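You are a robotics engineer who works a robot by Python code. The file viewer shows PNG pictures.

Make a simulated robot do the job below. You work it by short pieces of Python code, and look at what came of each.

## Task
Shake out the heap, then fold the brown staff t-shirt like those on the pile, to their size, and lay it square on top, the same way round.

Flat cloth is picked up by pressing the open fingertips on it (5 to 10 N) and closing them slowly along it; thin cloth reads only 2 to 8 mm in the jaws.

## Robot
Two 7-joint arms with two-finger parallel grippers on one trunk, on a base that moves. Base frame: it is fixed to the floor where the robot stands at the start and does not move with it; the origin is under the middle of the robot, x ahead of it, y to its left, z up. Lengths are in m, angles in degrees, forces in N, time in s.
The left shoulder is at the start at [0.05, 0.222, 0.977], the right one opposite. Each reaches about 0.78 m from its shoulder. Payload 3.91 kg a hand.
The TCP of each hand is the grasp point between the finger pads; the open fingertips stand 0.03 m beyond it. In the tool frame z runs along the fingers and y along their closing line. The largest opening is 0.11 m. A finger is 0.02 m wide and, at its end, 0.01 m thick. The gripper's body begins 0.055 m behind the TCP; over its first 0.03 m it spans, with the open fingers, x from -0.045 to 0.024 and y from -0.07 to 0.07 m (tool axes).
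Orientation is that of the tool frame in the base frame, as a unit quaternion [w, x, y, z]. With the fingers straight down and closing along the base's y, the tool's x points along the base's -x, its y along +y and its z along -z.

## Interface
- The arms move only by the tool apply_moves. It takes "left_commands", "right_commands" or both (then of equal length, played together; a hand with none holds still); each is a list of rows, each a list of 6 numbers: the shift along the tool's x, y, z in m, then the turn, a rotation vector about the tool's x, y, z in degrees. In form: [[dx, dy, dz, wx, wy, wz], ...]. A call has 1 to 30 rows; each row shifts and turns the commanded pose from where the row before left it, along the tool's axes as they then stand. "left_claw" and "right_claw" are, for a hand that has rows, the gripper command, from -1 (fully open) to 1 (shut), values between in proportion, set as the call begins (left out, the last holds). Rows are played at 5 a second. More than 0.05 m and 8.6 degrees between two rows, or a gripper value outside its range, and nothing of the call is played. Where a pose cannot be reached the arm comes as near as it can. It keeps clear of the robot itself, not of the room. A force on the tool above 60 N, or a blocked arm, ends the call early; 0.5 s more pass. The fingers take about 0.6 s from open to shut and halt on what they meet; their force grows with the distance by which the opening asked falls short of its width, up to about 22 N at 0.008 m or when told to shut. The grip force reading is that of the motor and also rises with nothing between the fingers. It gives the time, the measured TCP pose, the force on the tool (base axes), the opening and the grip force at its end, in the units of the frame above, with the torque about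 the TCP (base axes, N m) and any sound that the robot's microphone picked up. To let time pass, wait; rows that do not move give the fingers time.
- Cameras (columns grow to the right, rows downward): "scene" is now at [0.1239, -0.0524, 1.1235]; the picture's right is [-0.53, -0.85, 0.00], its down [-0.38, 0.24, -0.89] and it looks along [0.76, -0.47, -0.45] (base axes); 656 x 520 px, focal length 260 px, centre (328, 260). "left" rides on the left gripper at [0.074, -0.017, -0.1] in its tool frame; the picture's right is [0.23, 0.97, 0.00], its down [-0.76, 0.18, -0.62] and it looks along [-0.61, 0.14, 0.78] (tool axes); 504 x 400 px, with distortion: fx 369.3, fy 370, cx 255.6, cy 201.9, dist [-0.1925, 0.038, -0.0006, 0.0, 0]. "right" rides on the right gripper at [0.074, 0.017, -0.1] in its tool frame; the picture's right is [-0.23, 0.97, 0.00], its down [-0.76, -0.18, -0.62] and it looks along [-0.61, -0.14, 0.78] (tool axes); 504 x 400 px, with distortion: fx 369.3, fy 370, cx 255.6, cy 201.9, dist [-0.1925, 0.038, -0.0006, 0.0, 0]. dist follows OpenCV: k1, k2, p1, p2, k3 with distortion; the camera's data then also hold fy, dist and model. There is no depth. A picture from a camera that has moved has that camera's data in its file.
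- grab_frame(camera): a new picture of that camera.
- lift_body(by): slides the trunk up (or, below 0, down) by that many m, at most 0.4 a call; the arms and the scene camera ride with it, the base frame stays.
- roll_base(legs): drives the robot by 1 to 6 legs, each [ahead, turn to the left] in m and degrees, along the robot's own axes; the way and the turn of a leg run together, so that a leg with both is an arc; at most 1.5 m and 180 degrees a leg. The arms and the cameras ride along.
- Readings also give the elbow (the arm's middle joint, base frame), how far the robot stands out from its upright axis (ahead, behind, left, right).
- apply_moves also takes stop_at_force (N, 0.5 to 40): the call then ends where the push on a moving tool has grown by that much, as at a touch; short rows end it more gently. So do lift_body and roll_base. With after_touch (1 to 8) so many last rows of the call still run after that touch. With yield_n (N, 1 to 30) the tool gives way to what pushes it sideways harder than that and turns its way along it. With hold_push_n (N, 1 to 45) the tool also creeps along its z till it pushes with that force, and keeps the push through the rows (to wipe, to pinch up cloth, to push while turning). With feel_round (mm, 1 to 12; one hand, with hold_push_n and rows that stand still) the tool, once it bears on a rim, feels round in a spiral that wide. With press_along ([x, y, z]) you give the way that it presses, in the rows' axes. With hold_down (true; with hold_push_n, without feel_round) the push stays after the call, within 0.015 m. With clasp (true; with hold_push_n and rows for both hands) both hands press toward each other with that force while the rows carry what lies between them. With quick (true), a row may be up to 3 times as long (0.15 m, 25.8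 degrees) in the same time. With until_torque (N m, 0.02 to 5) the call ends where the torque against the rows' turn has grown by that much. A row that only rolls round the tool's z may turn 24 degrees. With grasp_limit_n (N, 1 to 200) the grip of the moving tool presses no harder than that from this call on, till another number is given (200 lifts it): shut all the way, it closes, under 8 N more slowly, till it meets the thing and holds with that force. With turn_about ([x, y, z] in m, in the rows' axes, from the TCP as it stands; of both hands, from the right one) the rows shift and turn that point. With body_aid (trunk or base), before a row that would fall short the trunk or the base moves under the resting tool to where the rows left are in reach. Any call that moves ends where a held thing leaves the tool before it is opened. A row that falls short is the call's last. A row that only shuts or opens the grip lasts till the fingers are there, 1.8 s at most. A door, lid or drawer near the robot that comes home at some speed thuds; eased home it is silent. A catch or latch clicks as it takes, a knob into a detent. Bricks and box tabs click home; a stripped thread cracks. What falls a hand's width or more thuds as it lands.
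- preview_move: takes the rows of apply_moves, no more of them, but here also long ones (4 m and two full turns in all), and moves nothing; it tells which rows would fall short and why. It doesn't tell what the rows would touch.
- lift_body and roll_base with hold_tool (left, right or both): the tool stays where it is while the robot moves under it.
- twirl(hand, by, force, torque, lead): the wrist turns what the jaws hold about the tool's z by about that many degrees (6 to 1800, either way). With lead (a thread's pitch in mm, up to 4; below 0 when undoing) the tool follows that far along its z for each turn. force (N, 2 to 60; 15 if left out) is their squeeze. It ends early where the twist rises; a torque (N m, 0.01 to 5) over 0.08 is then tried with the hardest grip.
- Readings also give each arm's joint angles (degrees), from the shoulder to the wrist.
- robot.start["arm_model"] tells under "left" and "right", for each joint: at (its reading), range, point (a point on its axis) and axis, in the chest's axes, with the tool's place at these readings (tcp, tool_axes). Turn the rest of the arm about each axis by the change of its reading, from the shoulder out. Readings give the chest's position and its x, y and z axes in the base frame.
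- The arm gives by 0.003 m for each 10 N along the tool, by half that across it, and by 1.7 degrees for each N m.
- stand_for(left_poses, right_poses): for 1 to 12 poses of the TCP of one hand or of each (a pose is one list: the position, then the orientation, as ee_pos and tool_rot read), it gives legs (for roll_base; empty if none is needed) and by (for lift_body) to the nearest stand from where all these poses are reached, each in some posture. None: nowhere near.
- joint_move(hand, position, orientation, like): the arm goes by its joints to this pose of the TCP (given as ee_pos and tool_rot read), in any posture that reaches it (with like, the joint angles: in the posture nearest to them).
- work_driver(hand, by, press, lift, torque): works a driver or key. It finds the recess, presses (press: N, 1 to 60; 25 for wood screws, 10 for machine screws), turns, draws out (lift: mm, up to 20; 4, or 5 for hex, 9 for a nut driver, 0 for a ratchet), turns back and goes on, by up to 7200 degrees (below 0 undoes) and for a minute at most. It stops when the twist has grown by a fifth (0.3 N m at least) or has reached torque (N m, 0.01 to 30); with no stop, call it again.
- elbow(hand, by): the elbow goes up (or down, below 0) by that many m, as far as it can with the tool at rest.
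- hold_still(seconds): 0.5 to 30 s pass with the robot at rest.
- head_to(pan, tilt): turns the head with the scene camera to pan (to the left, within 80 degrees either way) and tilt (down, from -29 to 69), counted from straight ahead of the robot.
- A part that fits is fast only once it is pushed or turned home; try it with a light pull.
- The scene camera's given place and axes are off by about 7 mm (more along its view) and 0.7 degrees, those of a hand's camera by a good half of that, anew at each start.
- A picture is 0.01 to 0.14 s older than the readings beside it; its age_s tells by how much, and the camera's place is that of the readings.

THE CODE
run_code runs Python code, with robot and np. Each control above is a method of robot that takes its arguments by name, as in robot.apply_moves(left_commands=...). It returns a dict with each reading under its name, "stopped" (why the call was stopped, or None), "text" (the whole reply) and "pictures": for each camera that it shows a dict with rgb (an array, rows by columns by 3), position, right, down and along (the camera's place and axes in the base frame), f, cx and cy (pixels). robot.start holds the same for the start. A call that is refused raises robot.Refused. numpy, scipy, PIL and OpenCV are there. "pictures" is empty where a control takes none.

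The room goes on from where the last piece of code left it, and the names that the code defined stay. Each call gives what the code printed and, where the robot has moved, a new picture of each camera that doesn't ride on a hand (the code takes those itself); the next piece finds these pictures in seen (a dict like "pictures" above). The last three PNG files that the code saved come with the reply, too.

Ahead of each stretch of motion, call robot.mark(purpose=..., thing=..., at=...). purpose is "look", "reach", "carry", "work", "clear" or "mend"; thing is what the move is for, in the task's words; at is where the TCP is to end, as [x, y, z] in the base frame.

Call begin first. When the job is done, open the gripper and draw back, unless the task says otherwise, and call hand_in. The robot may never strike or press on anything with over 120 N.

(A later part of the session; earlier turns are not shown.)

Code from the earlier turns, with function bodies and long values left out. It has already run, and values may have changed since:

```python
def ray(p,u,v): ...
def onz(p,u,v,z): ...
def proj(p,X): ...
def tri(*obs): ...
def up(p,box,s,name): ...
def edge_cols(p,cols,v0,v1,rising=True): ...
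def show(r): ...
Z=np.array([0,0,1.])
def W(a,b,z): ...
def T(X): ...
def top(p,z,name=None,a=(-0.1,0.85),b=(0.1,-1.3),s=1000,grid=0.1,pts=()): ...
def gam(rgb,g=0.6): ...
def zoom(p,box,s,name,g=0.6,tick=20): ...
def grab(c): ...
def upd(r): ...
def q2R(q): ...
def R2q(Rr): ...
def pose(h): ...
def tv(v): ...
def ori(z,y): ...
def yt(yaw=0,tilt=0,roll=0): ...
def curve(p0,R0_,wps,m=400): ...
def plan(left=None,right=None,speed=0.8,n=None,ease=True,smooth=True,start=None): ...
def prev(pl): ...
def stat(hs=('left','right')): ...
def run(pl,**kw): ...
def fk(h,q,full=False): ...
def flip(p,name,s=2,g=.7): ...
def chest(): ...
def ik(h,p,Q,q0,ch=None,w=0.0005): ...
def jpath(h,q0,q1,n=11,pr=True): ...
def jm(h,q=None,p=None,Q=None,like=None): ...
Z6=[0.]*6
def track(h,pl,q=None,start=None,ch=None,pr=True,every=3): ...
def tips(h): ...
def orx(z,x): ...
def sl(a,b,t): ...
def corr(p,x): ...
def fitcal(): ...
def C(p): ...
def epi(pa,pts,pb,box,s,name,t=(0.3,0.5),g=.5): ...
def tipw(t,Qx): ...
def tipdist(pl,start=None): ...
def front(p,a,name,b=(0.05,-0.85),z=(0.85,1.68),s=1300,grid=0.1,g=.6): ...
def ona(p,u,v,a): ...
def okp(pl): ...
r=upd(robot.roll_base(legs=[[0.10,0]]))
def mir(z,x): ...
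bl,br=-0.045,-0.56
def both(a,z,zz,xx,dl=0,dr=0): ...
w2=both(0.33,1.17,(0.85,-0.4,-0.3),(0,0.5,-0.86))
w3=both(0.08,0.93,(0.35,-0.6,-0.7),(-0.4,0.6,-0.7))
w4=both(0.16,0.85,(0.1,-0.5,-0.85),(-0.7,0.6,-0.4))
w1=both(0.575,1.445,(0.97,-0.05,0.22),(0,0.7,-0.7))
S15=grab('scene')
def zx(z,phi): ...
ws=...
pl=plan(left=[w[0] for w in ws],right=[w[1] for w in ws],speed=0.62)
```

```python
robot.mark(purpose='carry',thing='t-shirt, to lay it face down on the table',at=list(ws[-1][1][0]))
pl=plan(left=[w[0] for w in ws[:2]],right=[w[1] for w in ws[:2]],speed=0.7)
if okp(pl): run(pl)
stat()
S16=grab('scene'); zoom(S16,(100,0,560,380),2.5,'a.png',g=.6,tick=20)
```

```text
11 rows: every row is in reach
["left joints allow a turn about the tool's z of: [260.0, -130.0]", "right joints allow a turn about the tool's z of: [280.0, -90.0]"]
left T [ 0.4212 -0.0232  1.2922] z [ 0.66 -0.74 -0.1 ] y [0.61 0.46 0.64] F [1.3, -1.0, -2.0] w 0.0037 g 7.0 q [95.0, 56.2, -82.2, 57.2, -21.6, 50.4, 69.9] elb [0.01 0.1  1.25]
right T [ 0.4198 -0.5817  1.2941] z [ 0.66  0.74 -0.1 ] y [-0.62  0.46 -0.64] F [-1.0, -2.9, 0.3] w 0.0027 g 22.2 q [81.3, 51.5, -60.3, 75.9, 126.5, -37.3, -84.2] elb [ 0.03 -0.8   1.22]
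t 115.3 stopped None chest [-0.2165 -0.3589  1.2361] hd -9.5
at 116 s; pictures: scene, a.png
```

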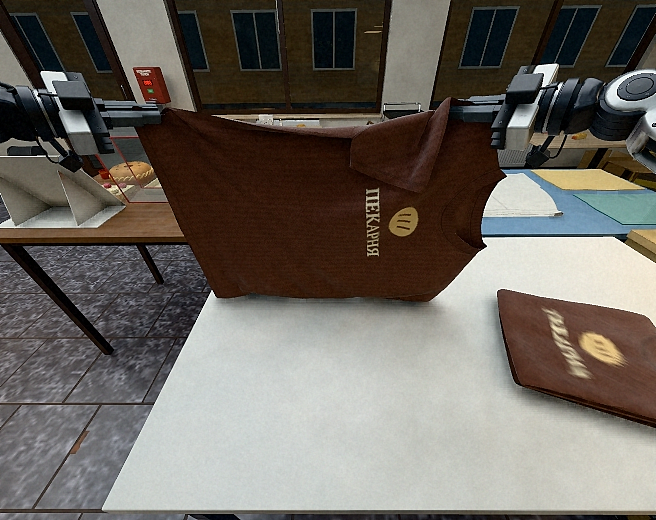

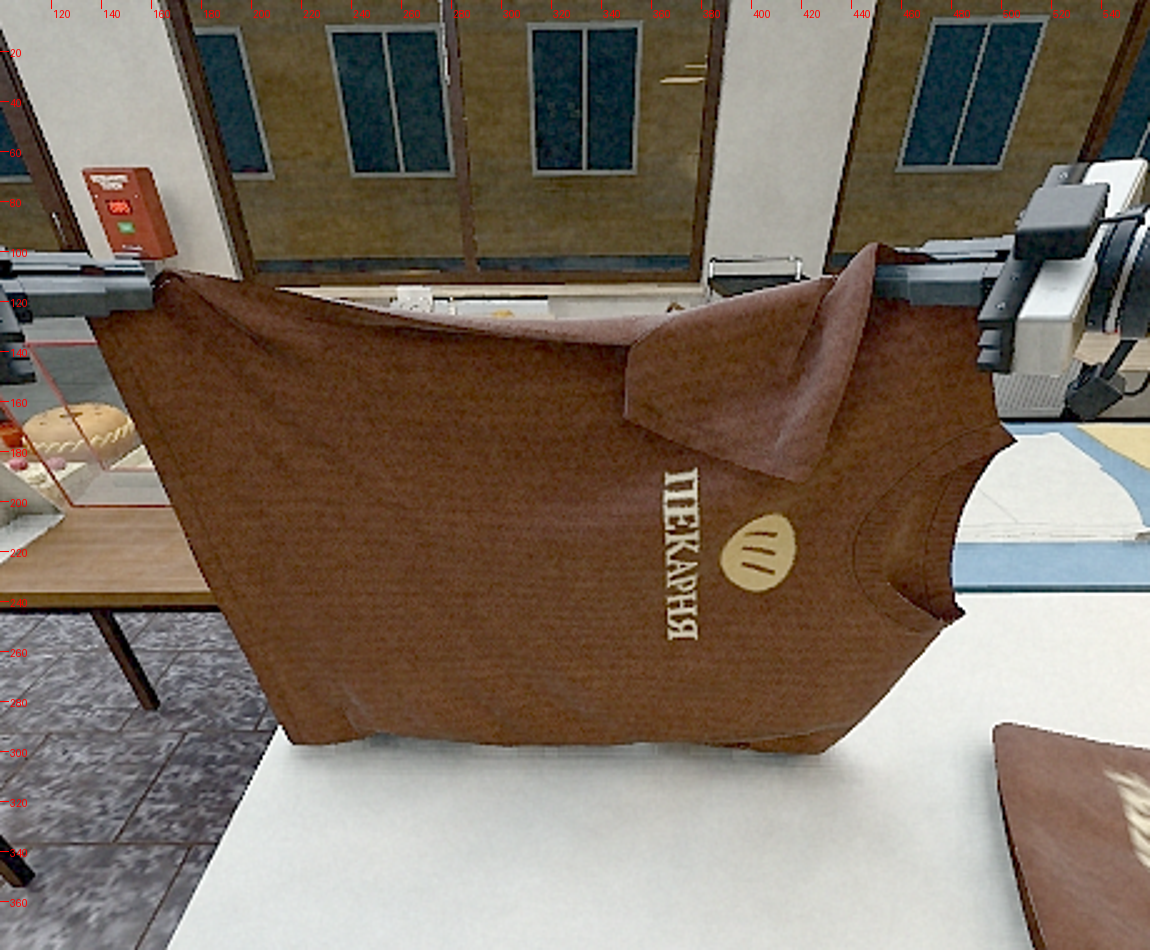

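```python
c=C(S16); print(T(onz(c,216,297,0.83)),ona(c,486,246,0.43),ona(c,506,175,0.43))
bl,br=-0.033,-0.563
ws2=[both(0.26,1.11,*zx((0.45,-0.82,-0.35),30)),both(0.075,0.94,*zx((0.35,-0.72,-0.6),15))]
pl=plan(left=[w[0] for w in ws2],right=[w[1] for w in ws2],speed=0.65)
if okp(pl): run(pl)
upd(robot.head_to(pan=0,tilt=55))
stat()
S17=grab('scene'); 
def topv(p,name,z=0.83,a=(-0.08,0.72),b=(0.1,-0.85),s=1300,grid=0.05,pts=(),g=.6):
    q=dict(p); q['rgb']=gam(p['rgb'],g); top(q,z,name,a=a,b=b,s=s,grid=grid,pts=pts)
topv(C(S17),'a.png')
```

```text
[ 0.4323 -0.024   0.83  ] [ 0.43   -0.7192  1.0084] [ 0.43   -0.6959  1.1793]
18 rows: every row is in reach
["left joints allow a turn about the tool's z of: [260.0, -190.0]", "right joints allow a turn about the tool's z of: [300.0, -70.0]"]
left T [ 0.0652 -0.0123  0.9572] z [ 0.35 -0.73 -0.6 ] y [0.94 0.28 0.21] F [0.2, -0.1, -1.9] w 0.0036 g 7.0 q [63.6, 104.1, -104.8, 114.0, -24.9, 40.1, 55.0] elb [-0.22  0.16  1.26]
right T [ 0.0647 -0.585   0.9571] z [ 0.35  0.72 -0.6 ] y [-0.94  0.28 -0.21] F [0.4, -0.1, -0.9] w 0.0027 g 21.7 q [31.3, 96.0, -77.3, 132.6, 139.0, -13.1, -104.9] elb [-0.17 -0.88  1.25]
t 122.1 stopped None chest [-0.2166 -0.359   1.2363] hd -9.5
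at 122 s; pictures: scene, a.png
```

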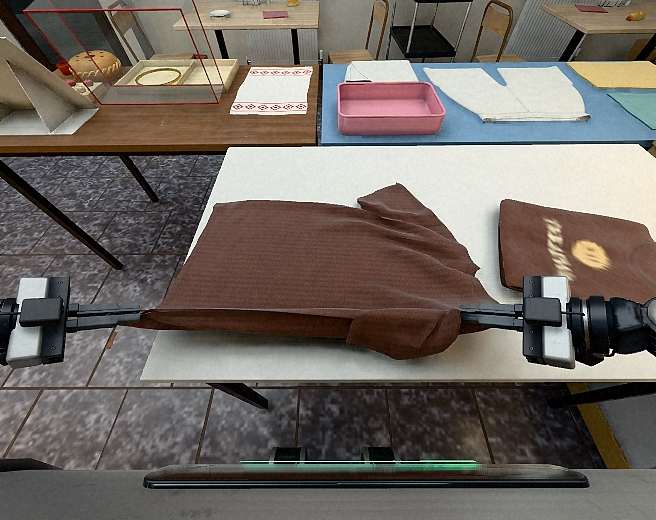

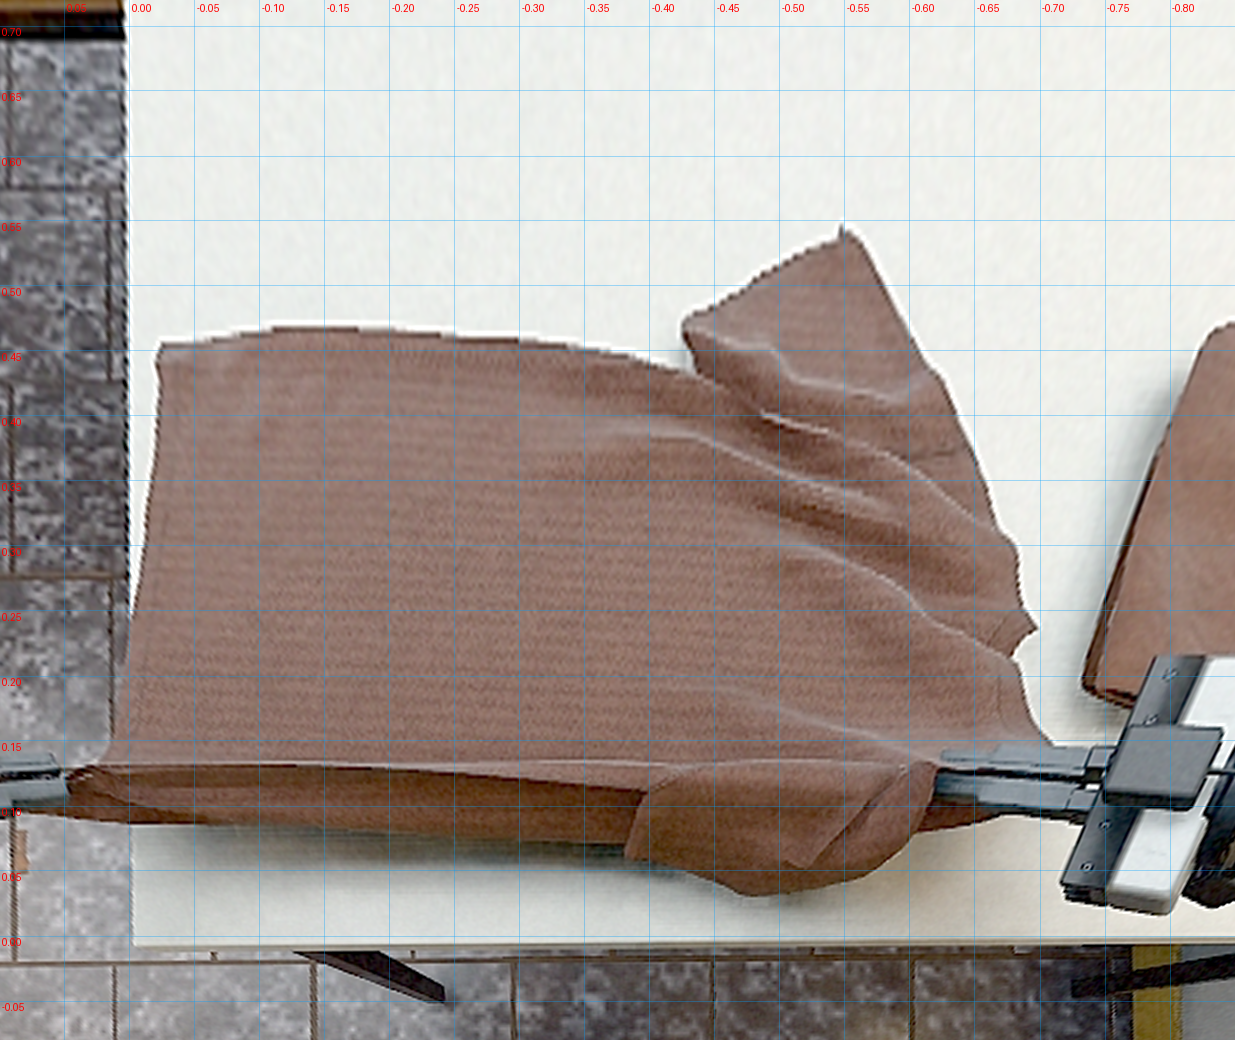

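```python
zoom(S17,(320,240,540,380),5.5,'a.png',g=.5,tick=10)
L8=grab('left'); zoom(L8,(0,0,504,400),2,'b.png',g=.6,tick=50)
R12=grab('right'); zoom(R12,(0,0,504,400),2,'c.png',g=.6,tick=50)
print(proj(C(S17),tips('left')),proj(C(S17),tips('right')))
```

```text
[[139.4371 308.6375]
 [139.4638 316.5452]] [[460.4909 317.9737]
 [461.2598 310.4855]]
at 122 s; pictures: a.png, b.png, c.png
```

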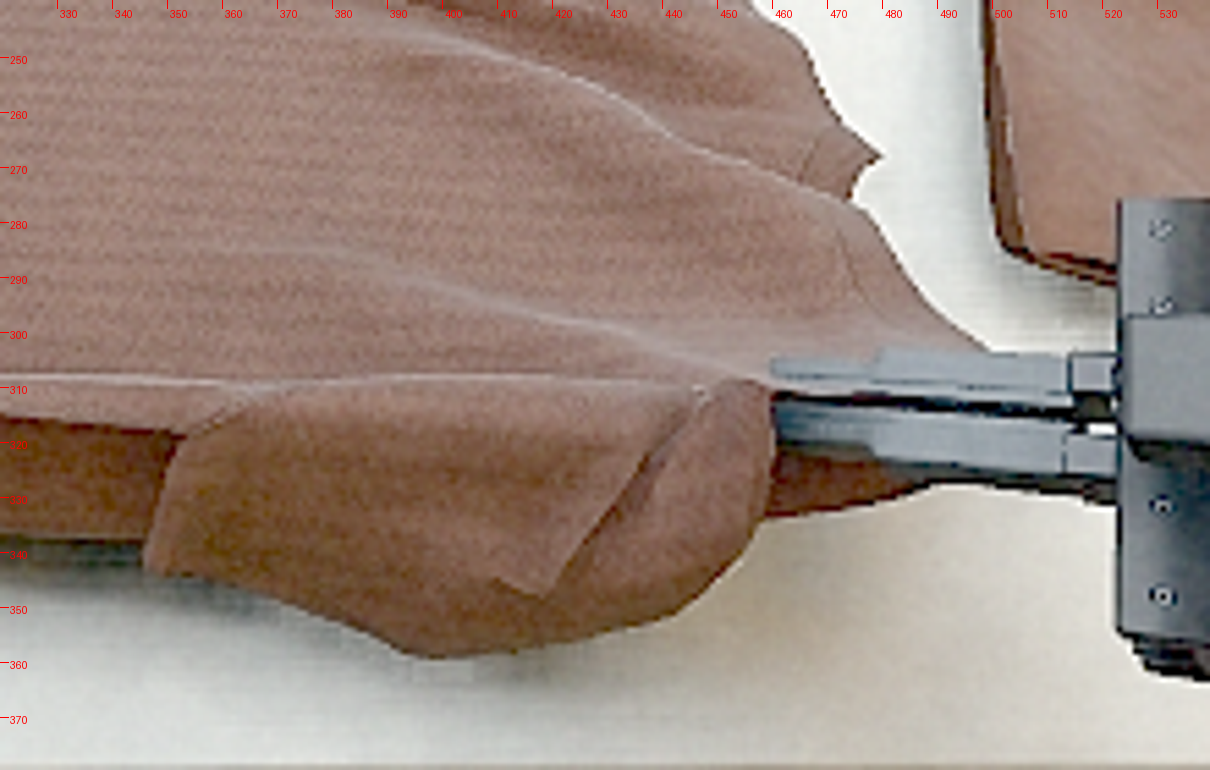

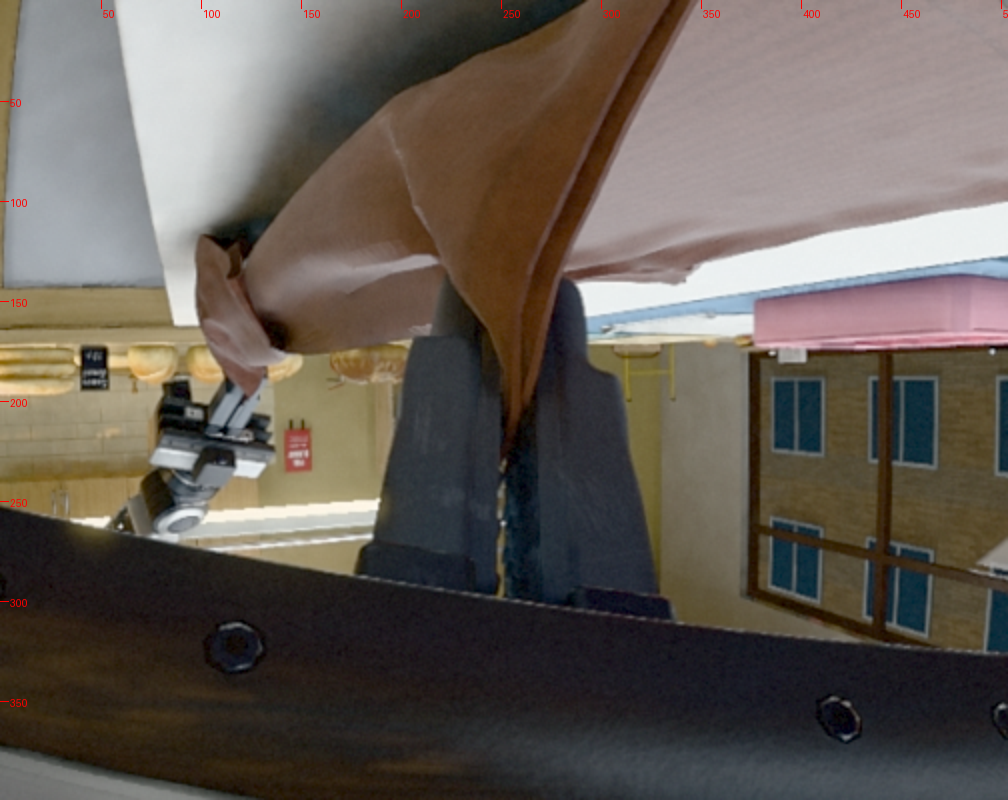

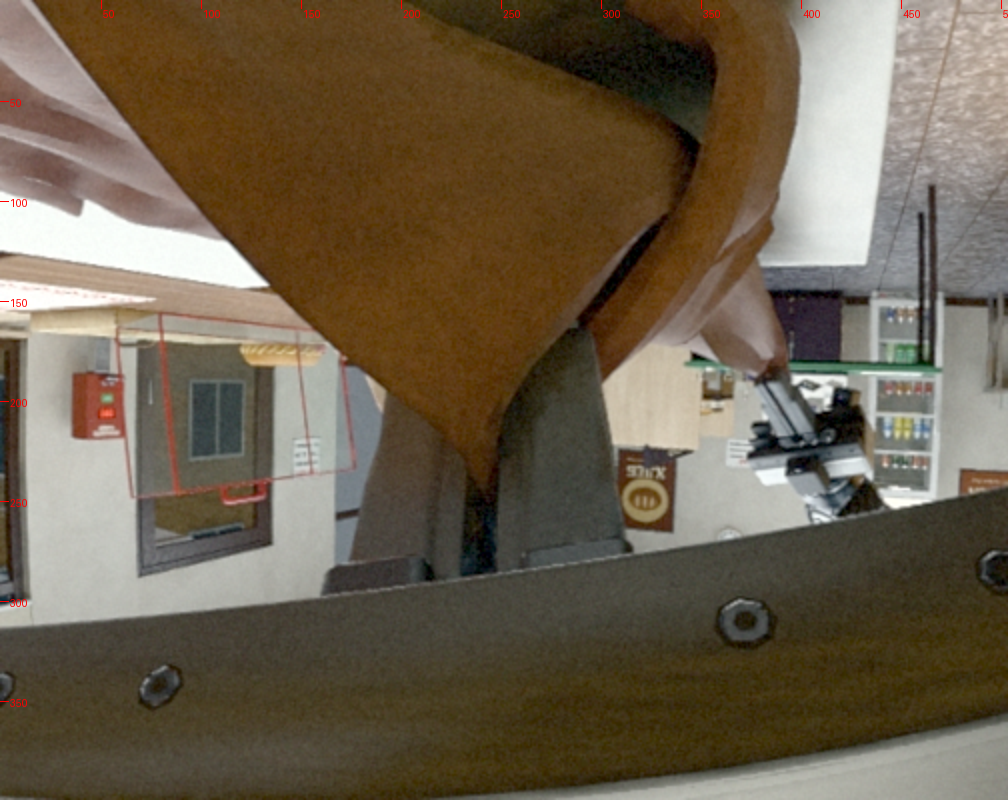

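```python
def Lw(t,z,phi): return tipw(t,orx(*zx(z,phi)))
def Rw(t,z,phi): return tipw(t,mir(*zx(z,phi)))
wl=[Lw((0.07,-0.033,0.912),(0.3,-0.7,-0.65),5),Lw((0.118,-0.037,0.888),(0.2,-0.66,-0.72),-10),Lw((0.162,-0.042,0.846),(0.1,-0.62,-0.78),-22)]
wr=[Rw((0.076,-0.56,0.955),(0.35,-0.72,-0.6),15),Rw((0.08,-0.553,0.975),(0.35,-0.74,-0.55),15),Rw((0.085,-0.543,0.99),(0.35,-0.76,-0.5),15)]
pl=plan(left=wl,right=wr,speed=0.4)
ok=okp(pl); print(tipdist(pl))
robot.mark(purpose='work',thing='fold the near side of the t-shirt in',at=list(wl[-1][0]))
if ok: run(pl)
stat()
S18=grab('scene'); topv(C(S18),'a.png'); zoom(S18,(120,230,540,400),3,'b.png',g=.5,tick=20)
L9=grab('left'); zoom(L9,(0,0,504,400),2,'c.png',g=.6,tick=50)
```

```text
12 rows: every row is in reach
[0.529 0.529 0.529 0.529 0.528 0.526 0.525 0.525 0.525 0.525 0.526 0.527]
["left joints allow a turn about the tool's z of: [280.0, -70.0]", "right joints allow a turn about the tool's z of: [290.0, -70.0]"]
left T [ 0.1591 -0.0232  0.874 ] z [ 0.11 -0.62 -0.78] y [ 0.87  0.44 -0.23] F [-2.8, 0.6, 9.3] w 0.004 g 7.7 q [62.0, 75.7, -98.6, 90.6, -48.5, 46.3, 106.1] elb [-0.09  0.15  1.19]
right T [ 0.0737 -0.567   1.0051] z [ 0.36  0.78 -0.51] y [-0.93  0.28 -0.22] F [-0.5, -2.0, -2.1] w 0.0027 g 22.3 q [38.8, 98.0, -78.0, 136.1, 148.8, -16.2, -109.2] elb [-0.18 -0.88  1.26]
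t 124.9 stopped None chest [-0.2175 -0.3595  1.2371] hd -9.5
at 125 s; pictures: scene, a.png, b.png, c.png
```

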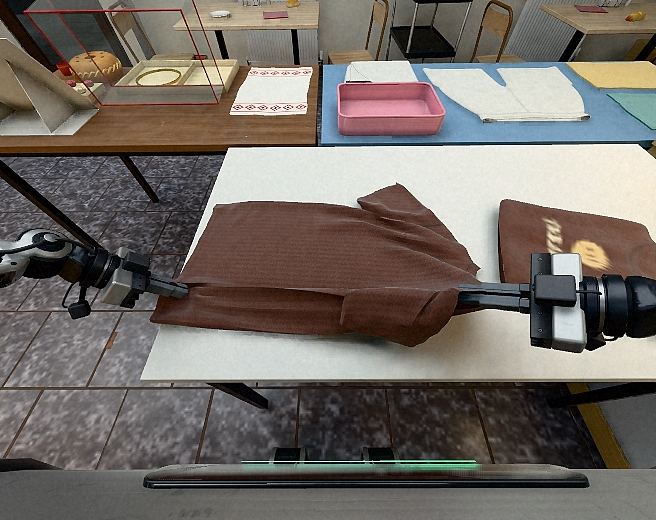

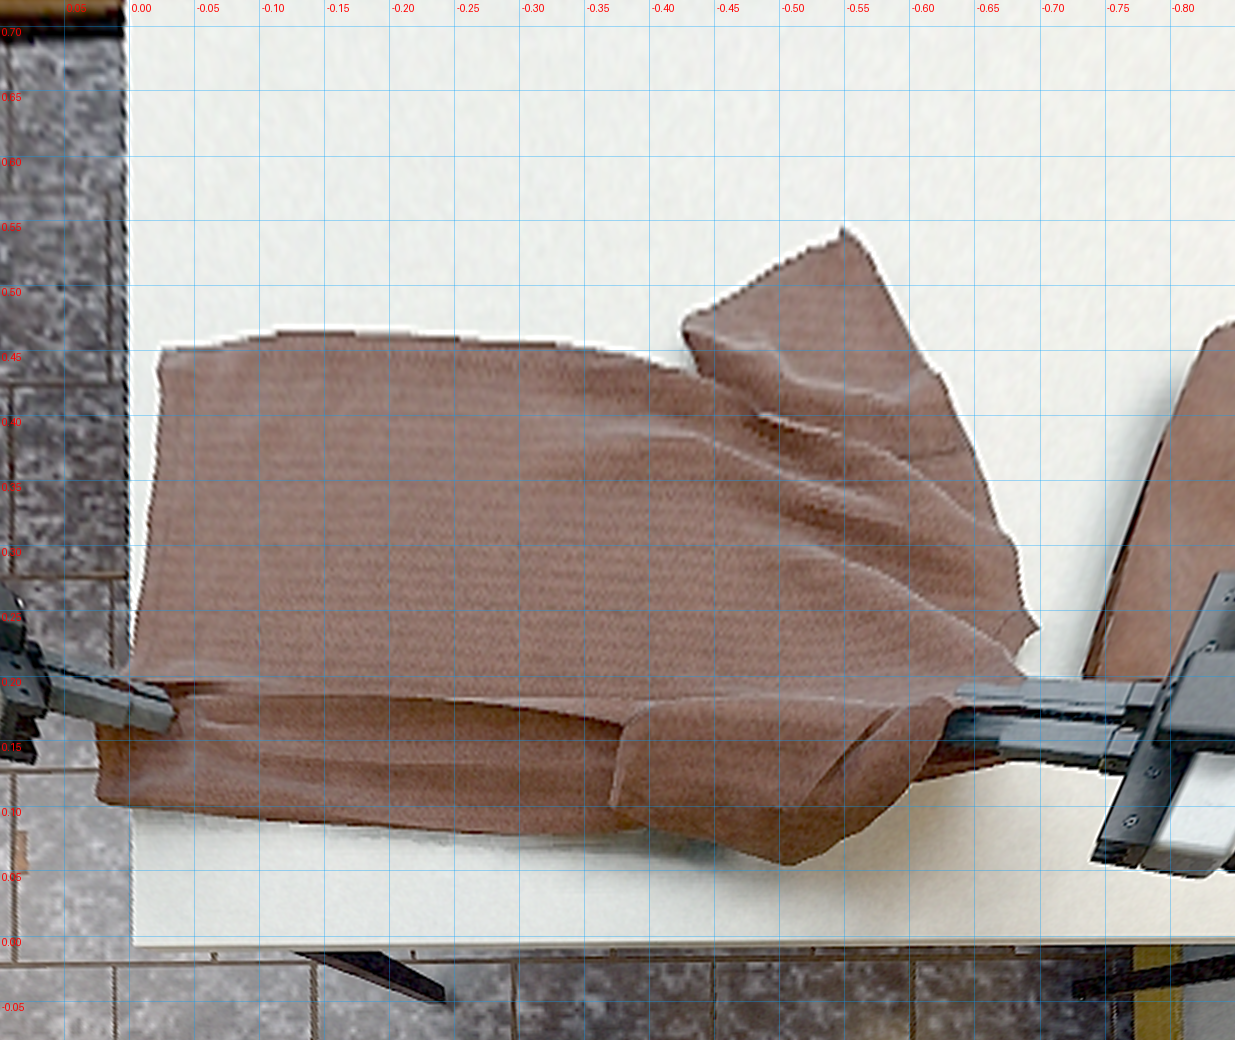

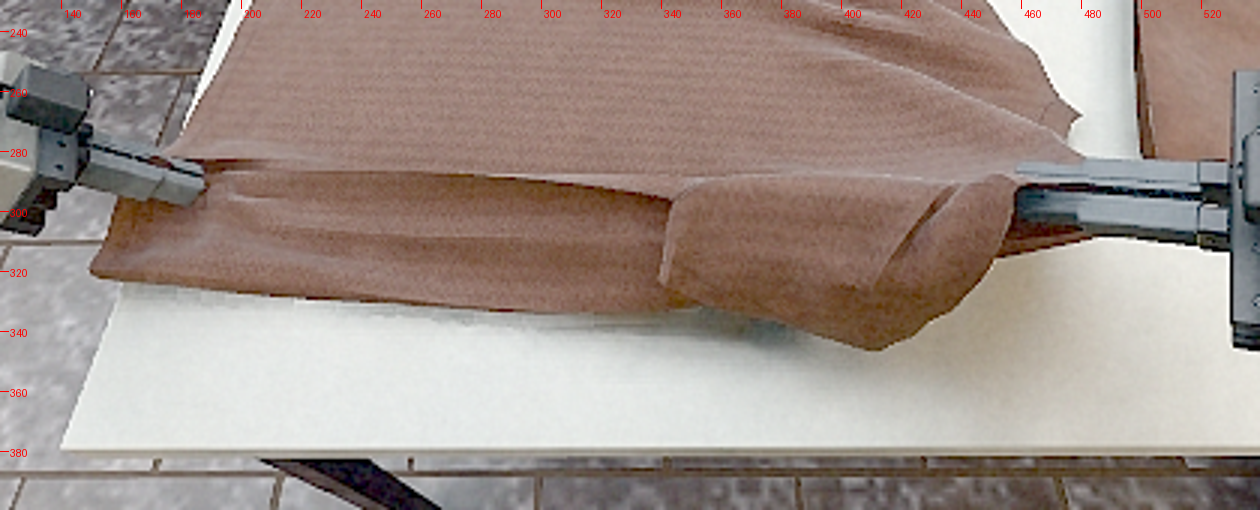

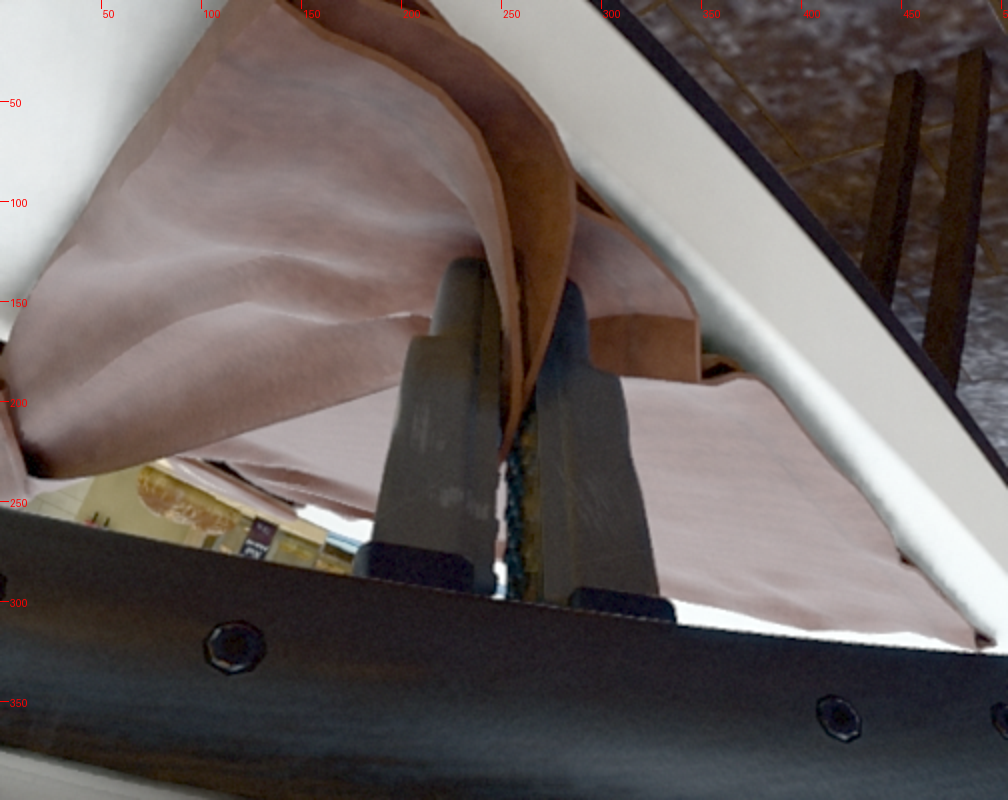

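```python
p,Qc=pose('left')
robot.mark(purpose='mend',thing='ridge in the hem of the t-shirt',at=list(p+tv((-0.02,0,0))))
d=Qc.inv().apply(tv((-0.02,0,0.001)))/3
run({'left_commands':[list(map(float,np.r_[d,0,0,0]))]*3}); stat(['left'])
S19=grab('scene'); topv(C(S19),'a.png',z=0.835,a=(0,0.5),b=(0.1,-0.5),s=1800)
L10=grab('left'); zoom(L10,(0,0,504,400),2,'c.png',g=.6,tick=50)
```

```text
["left joints allow a turn about the tool's z of: [280.0, -70.0]"]
left T [ 0.141  -0.0229  0.8744] z [ 0.11 -0.62 -0.78] y [ 0.87  0.44 -0.22] F [2.1, -0.4, 5.2] w 0.0038 g 7.5 q [60.9, 78.9, -98.9, 94.7, -49.1, 44.2, 105.8] elb [-0.1   0.15  1.2 ]
t 126.2 stopped None chest [-0.2169 -0.3593  1.2368] hd -9.5
at 126 s; pictures: scene, a.png, c.png
```

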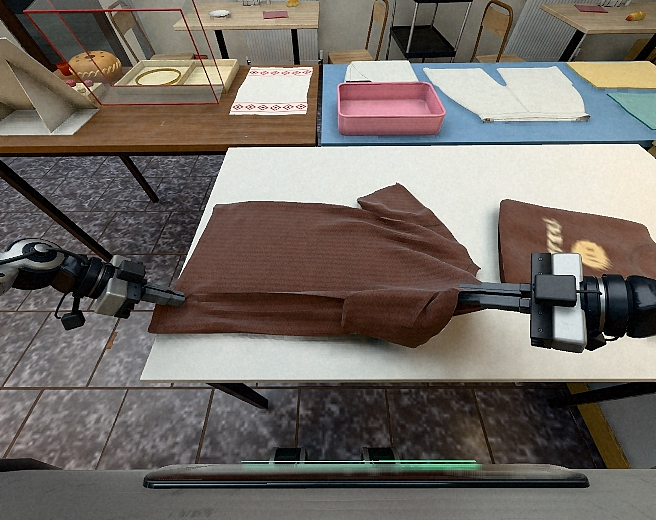

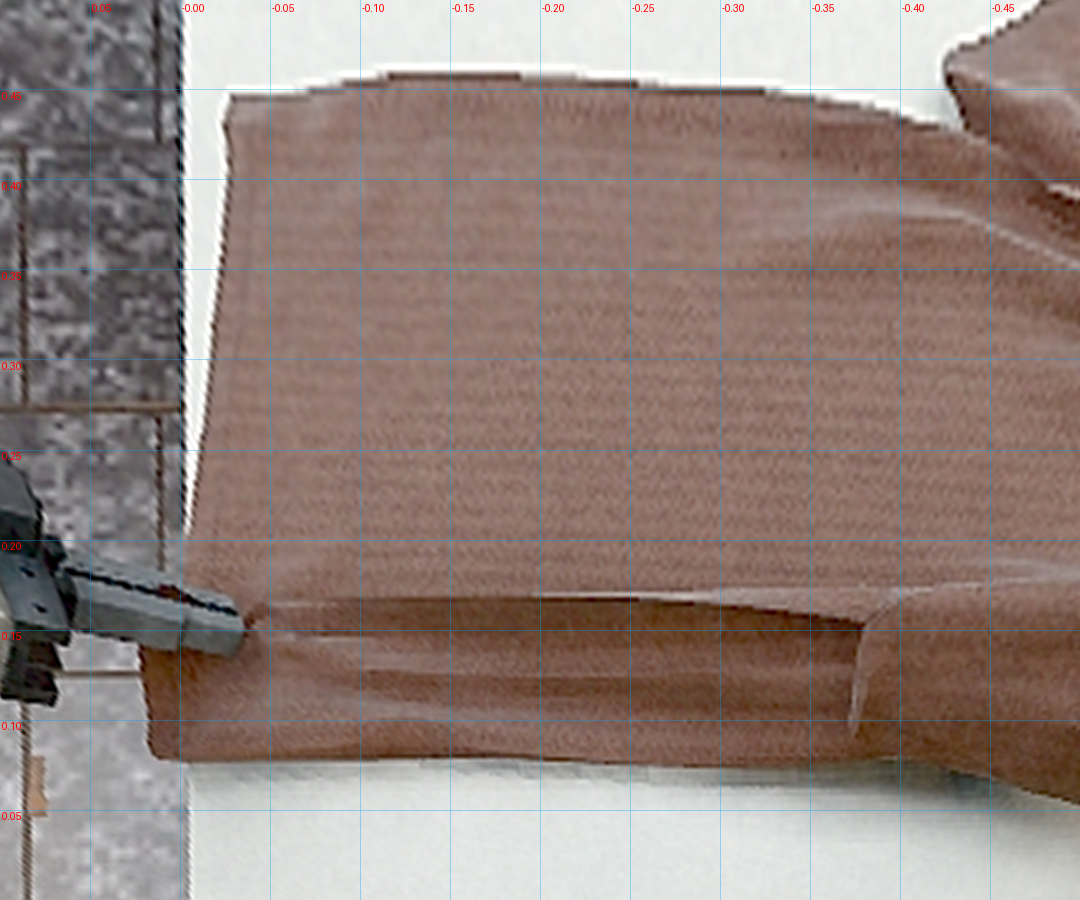

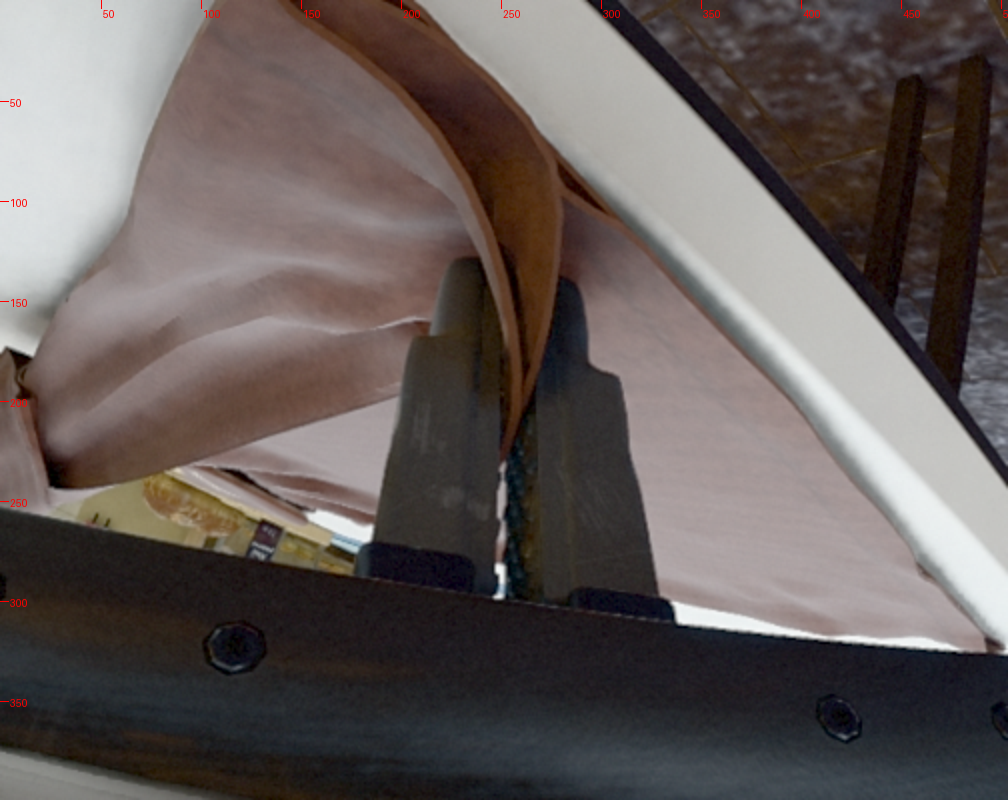

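```python
R13=grab('right'); zoom(R13,(0,0,504,400),2,'c.png',g=.6,tick=50)
zoom(S19,(330,270,490,370),7,'b.png',g=.5,tick=10)
c=C(S19)
for z in(0.835,0.85,0.87): print(T(onz(c,411,346,z)),proj(R13,onz(c,411,346,z)),proj(L10,onz(c,411,346,z)))
```

```text
[ 0.0542 -0.5054  0.835 ] [[ 350.0362 -147.9592]] [[ 24.4979 158.2832]]
[ 0.0497 -0.5008  0.85  ] [[ 361.0481 -119.0555]] [[ 16.6457 165.5368]]
[ 0.0437 -0.4947  0.87  ] [[375.7155 -80.4158]] [[  5.9295 175.5907]]
at 126 s; pictures: c.png, b.png
```

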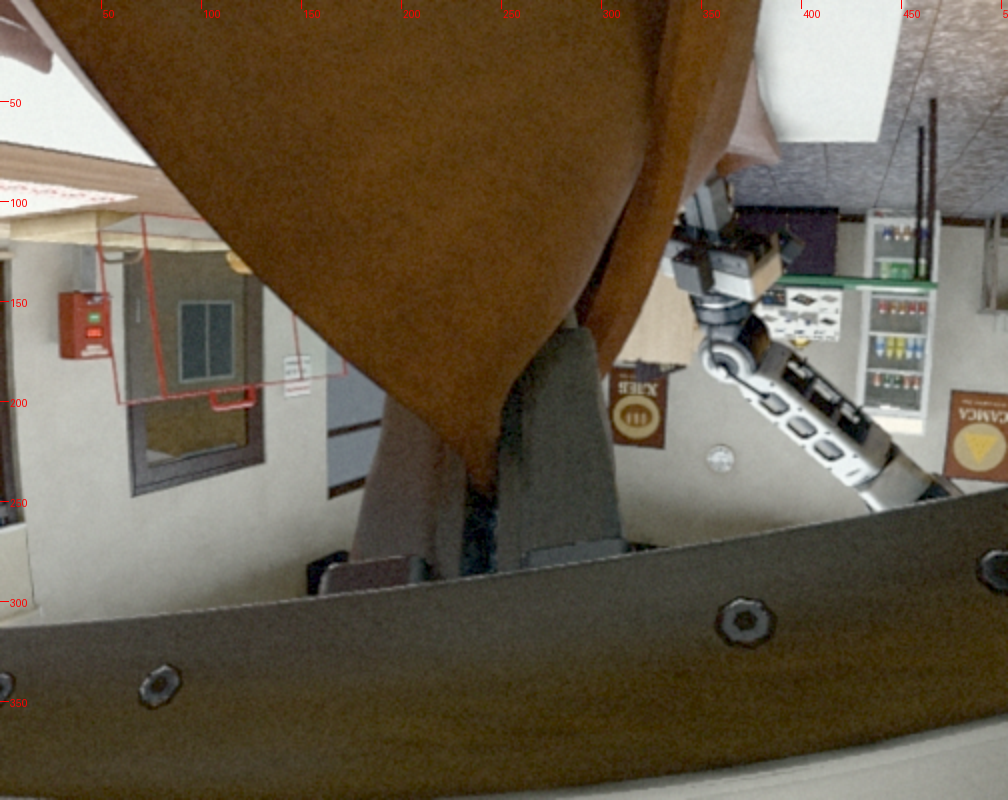

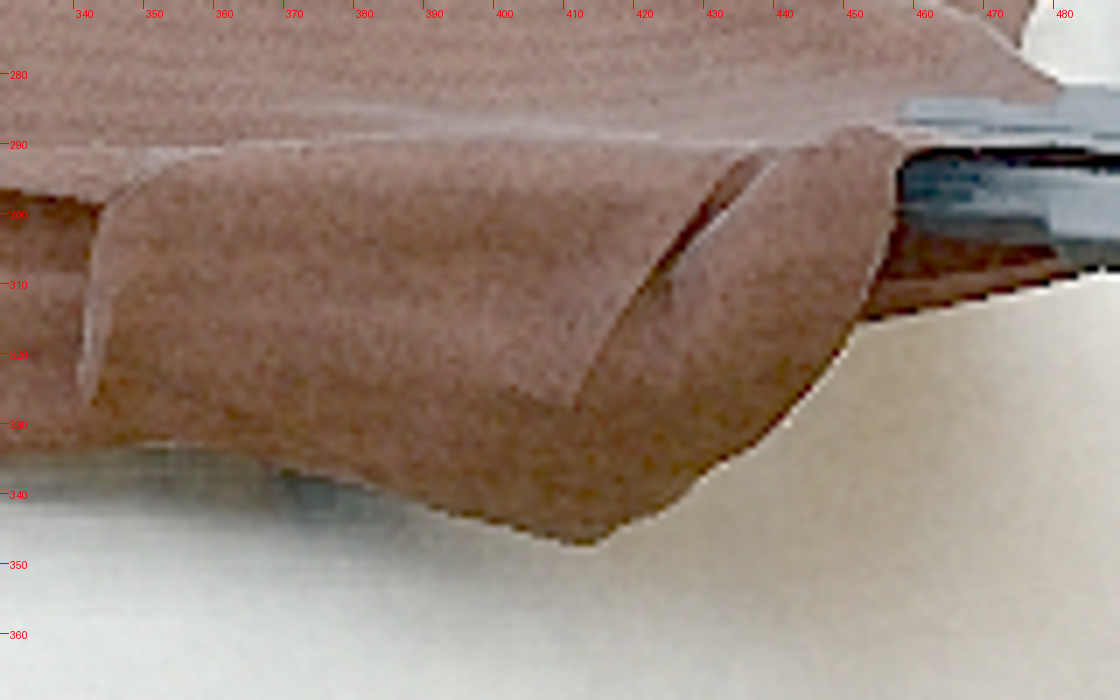

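```python
p,Qc=pose('left')
zS=(0.26,-0.92,-0.3)
w0=(p+Qc.apply([0,0,-0.06])+Z*0.015,Qc)
wl=[w0,Lw((0.09,-0.12,0.99),(0.25,-0.8,-0.5),70),Lw((0.02,-0.36,0.935),zS,180)]
pl=plan(left=wl,speed=0.97); okp(pl); track('left',pl)
```

```text
28 rows: every row is in reach
0 [ 63.  81. -98.  95. -49.  47. 106.] 0.0 0.0 [-0.11  0.15  1.2 ]
3 [ 67.  90. -94. 101. -48.  54.  96.] 0.0 0.0 [-0.16  0.16  1.23]
6 [ 69.  96. -95. 109. -44.  49.  72.] 0.0 0.0 [-0.18  0.16  1.24]
9 [ 71.  99. -99. 117. -39.  44.  45.] 0.0 0.0 [-0.2   0.16  1.24]
12 [  74.   99. -105.  123.  -33.   40.   17.] 0.0 0.0 [-0.2   0.16  1.24]
15 [  76.   99. -112.  130.  -32.   30.  -10.] 0.0 0.0 [-0.2   0.16  1.24]
18 [  79.   94. -122.  136.  -25.   18.  -44.] 0.0 0.0 [-0.18  0.16  1.23]
21 [  51.   84. -103.  138.   14.    7. -111.] 0.0 0.0 [-0.13  0.16  1.2 ]
24 [  23.   70.  -79.  137.    5.   -2. -134.] 0.0 0.0 [-0.12  0.14  1.13]
27 [  22.   60.  -82.  133.   -5.   -6. -144.] 0.0 0.0 [-0.11  0.11  1.08]
at 126 s; pictures: scene
```

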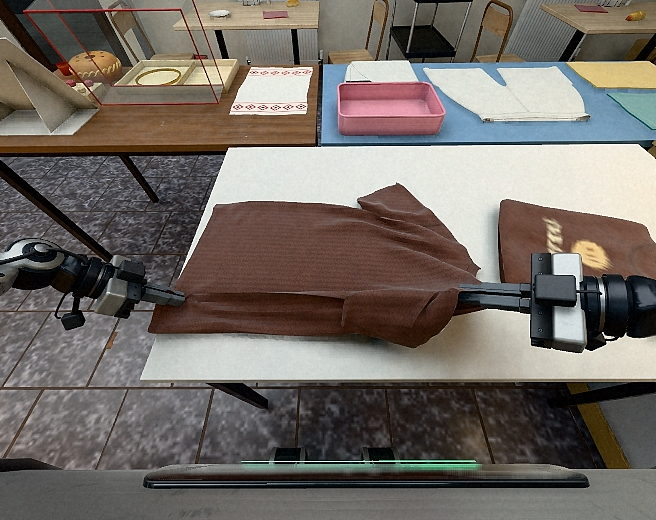

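```python
def claw(w): return float(1-2*w/0.11)
def rel(h,v,n=1): 
    d=pose(h)[1].inv().apply(tv(v))/n; return [list(map(float,np.r_[d,0,0,0]))]*n
robot.mark(purpose='clear',thing='hem corner of the t-shirt',at=list(w0[0]))
run({'left_commands':rel('left',(0.003,0,0.008))+[Z6]},left_claw=claw(0.028))
pl=plan(left=[(w0[0]+tv((0.006,0,0.003)),w0[1])],speed=0.6); run(pl); stat(['left'])
S20=grab('scene'); topv(C(S20),'a.png',z=0.835,a=(-0.03,0.5),b=(0.1,-0.6),s=1700)
L11=grab('left'); zoom(L11,(0,0,504,400),2,'c.png',g=.6,tick=50)
```

```text
["left joints allow a turn about the tool's z of: [280.0, -70.0]"]
["left joints allow a turn about the tool's z of: [280.0, -60.0]"]
left T [0.1397 0.0145 0.9394] z [ 0.12 -0.62 -0.78] y [ 0.87  0.45 -0.22] F [0.3, 1.3, -1.6] w 0.0278 g 0.0 q [66.1, 87.0, -93.9, 96.8, -50.0, 55.6, 108.4] elb [-0.14  0.16  1.22]
t 128.6 stopped None chest [-0.2167 -0.359   1.2369] hd -9.5
at 129 s; pictures: scene, a.png, c.png
```

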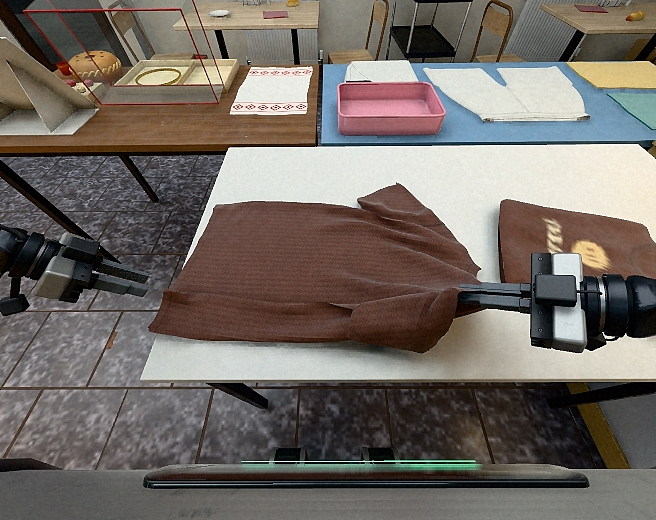

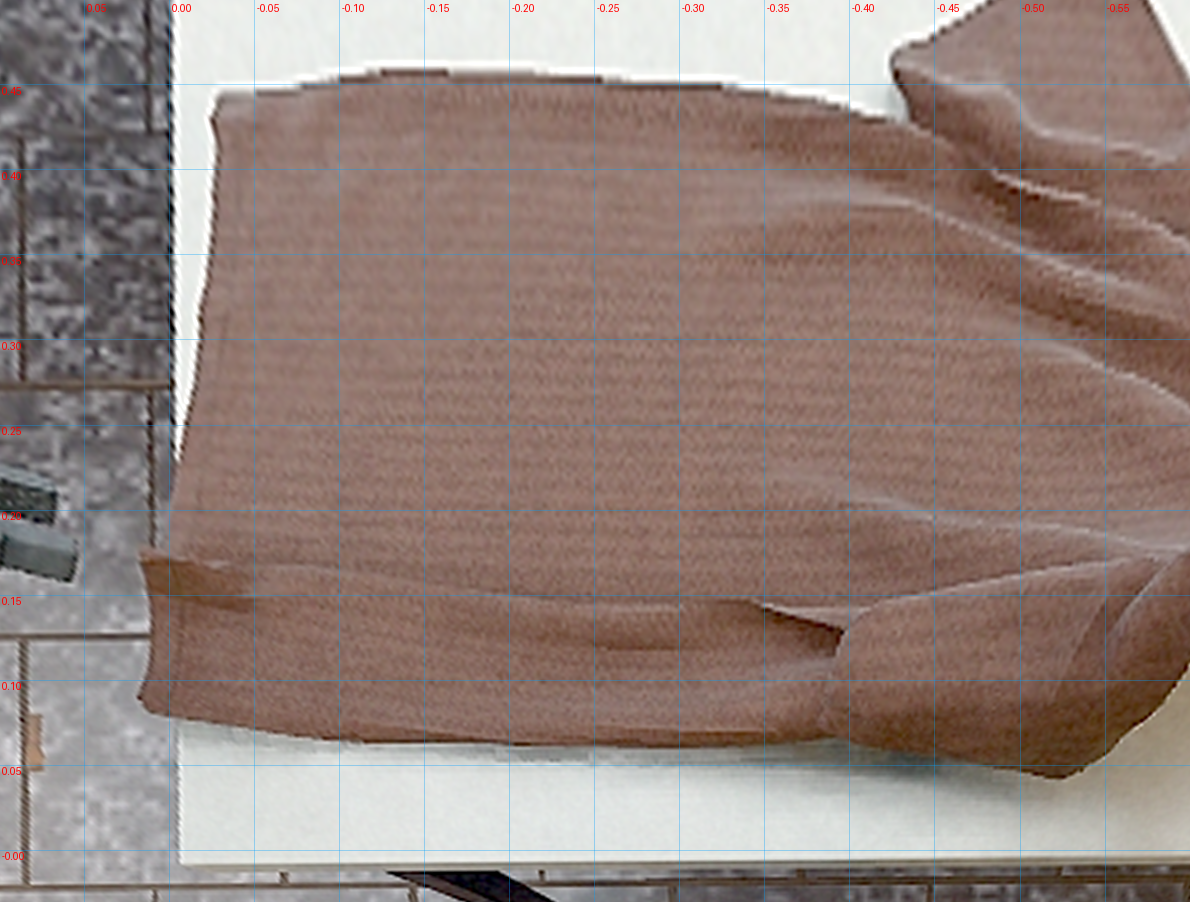

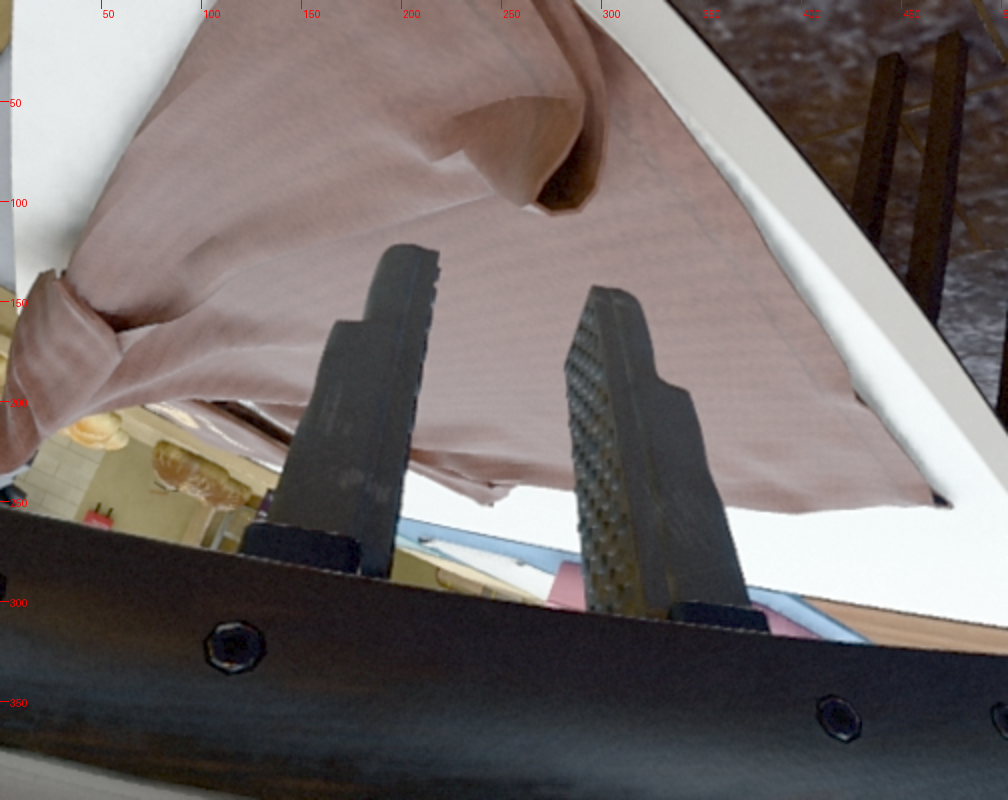

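```python
wl=[Lw((0.09,-0.12,0.99),(0.25,-0.8,-0.5),70),Lw((0.015,-0.37,0.93),zS,180)]
pl=plan(left=wl,speed=0.97)
robot.mark(purpose='reach',thing='near sleeve of the t-shirt',at=list(W(0.04,-0.5,0.88)))
if okp(pl): run(pl,left_claw=claw(0.055))
stat()
S21=grab('scene'); zoom(S21,(280,260,500,400),5.5,'b.png',g=.5,tick=10)
L12=grab('left'); zoom(L12,(0,0,504,400),2.4,'c.png',g=.55,tick=20)
```

```text
26 rows: every row is in reach
["left joints allow a turn about the tool's z of: [80.0, -230.0]"]
left T [ 0.0064 -0.3433  0.9394] z [ 0.26 -0.92 -0.3 ] y [-0.96 -0.27  0.  ] F [-0.1, 0.7, -2.9] w 0.0548 g 0.0 q [17.8, 56.9, -79.6, 132.2, -1.2, -7.2, -150.8] elb [-0.11  0.1   1.07]
right T [ 0.0743 -0.5666  1.0052] z [ 0.36  0.78 -0.51] y [-0.93  0.29 -0.22] F [-1.9, -0.9, -2.7] w 0.0027 g 22.6 q [40.7, 97.9, -79.7, 136.2, 147.8, -16.3, -108.3] elb [-0.18 -0.88  1.26]
t 134.3 stopped None chest [-0.2166 -0.359   1.2374] hd -9.5
at 134 s; pictures: scene, b.png, c.png
```

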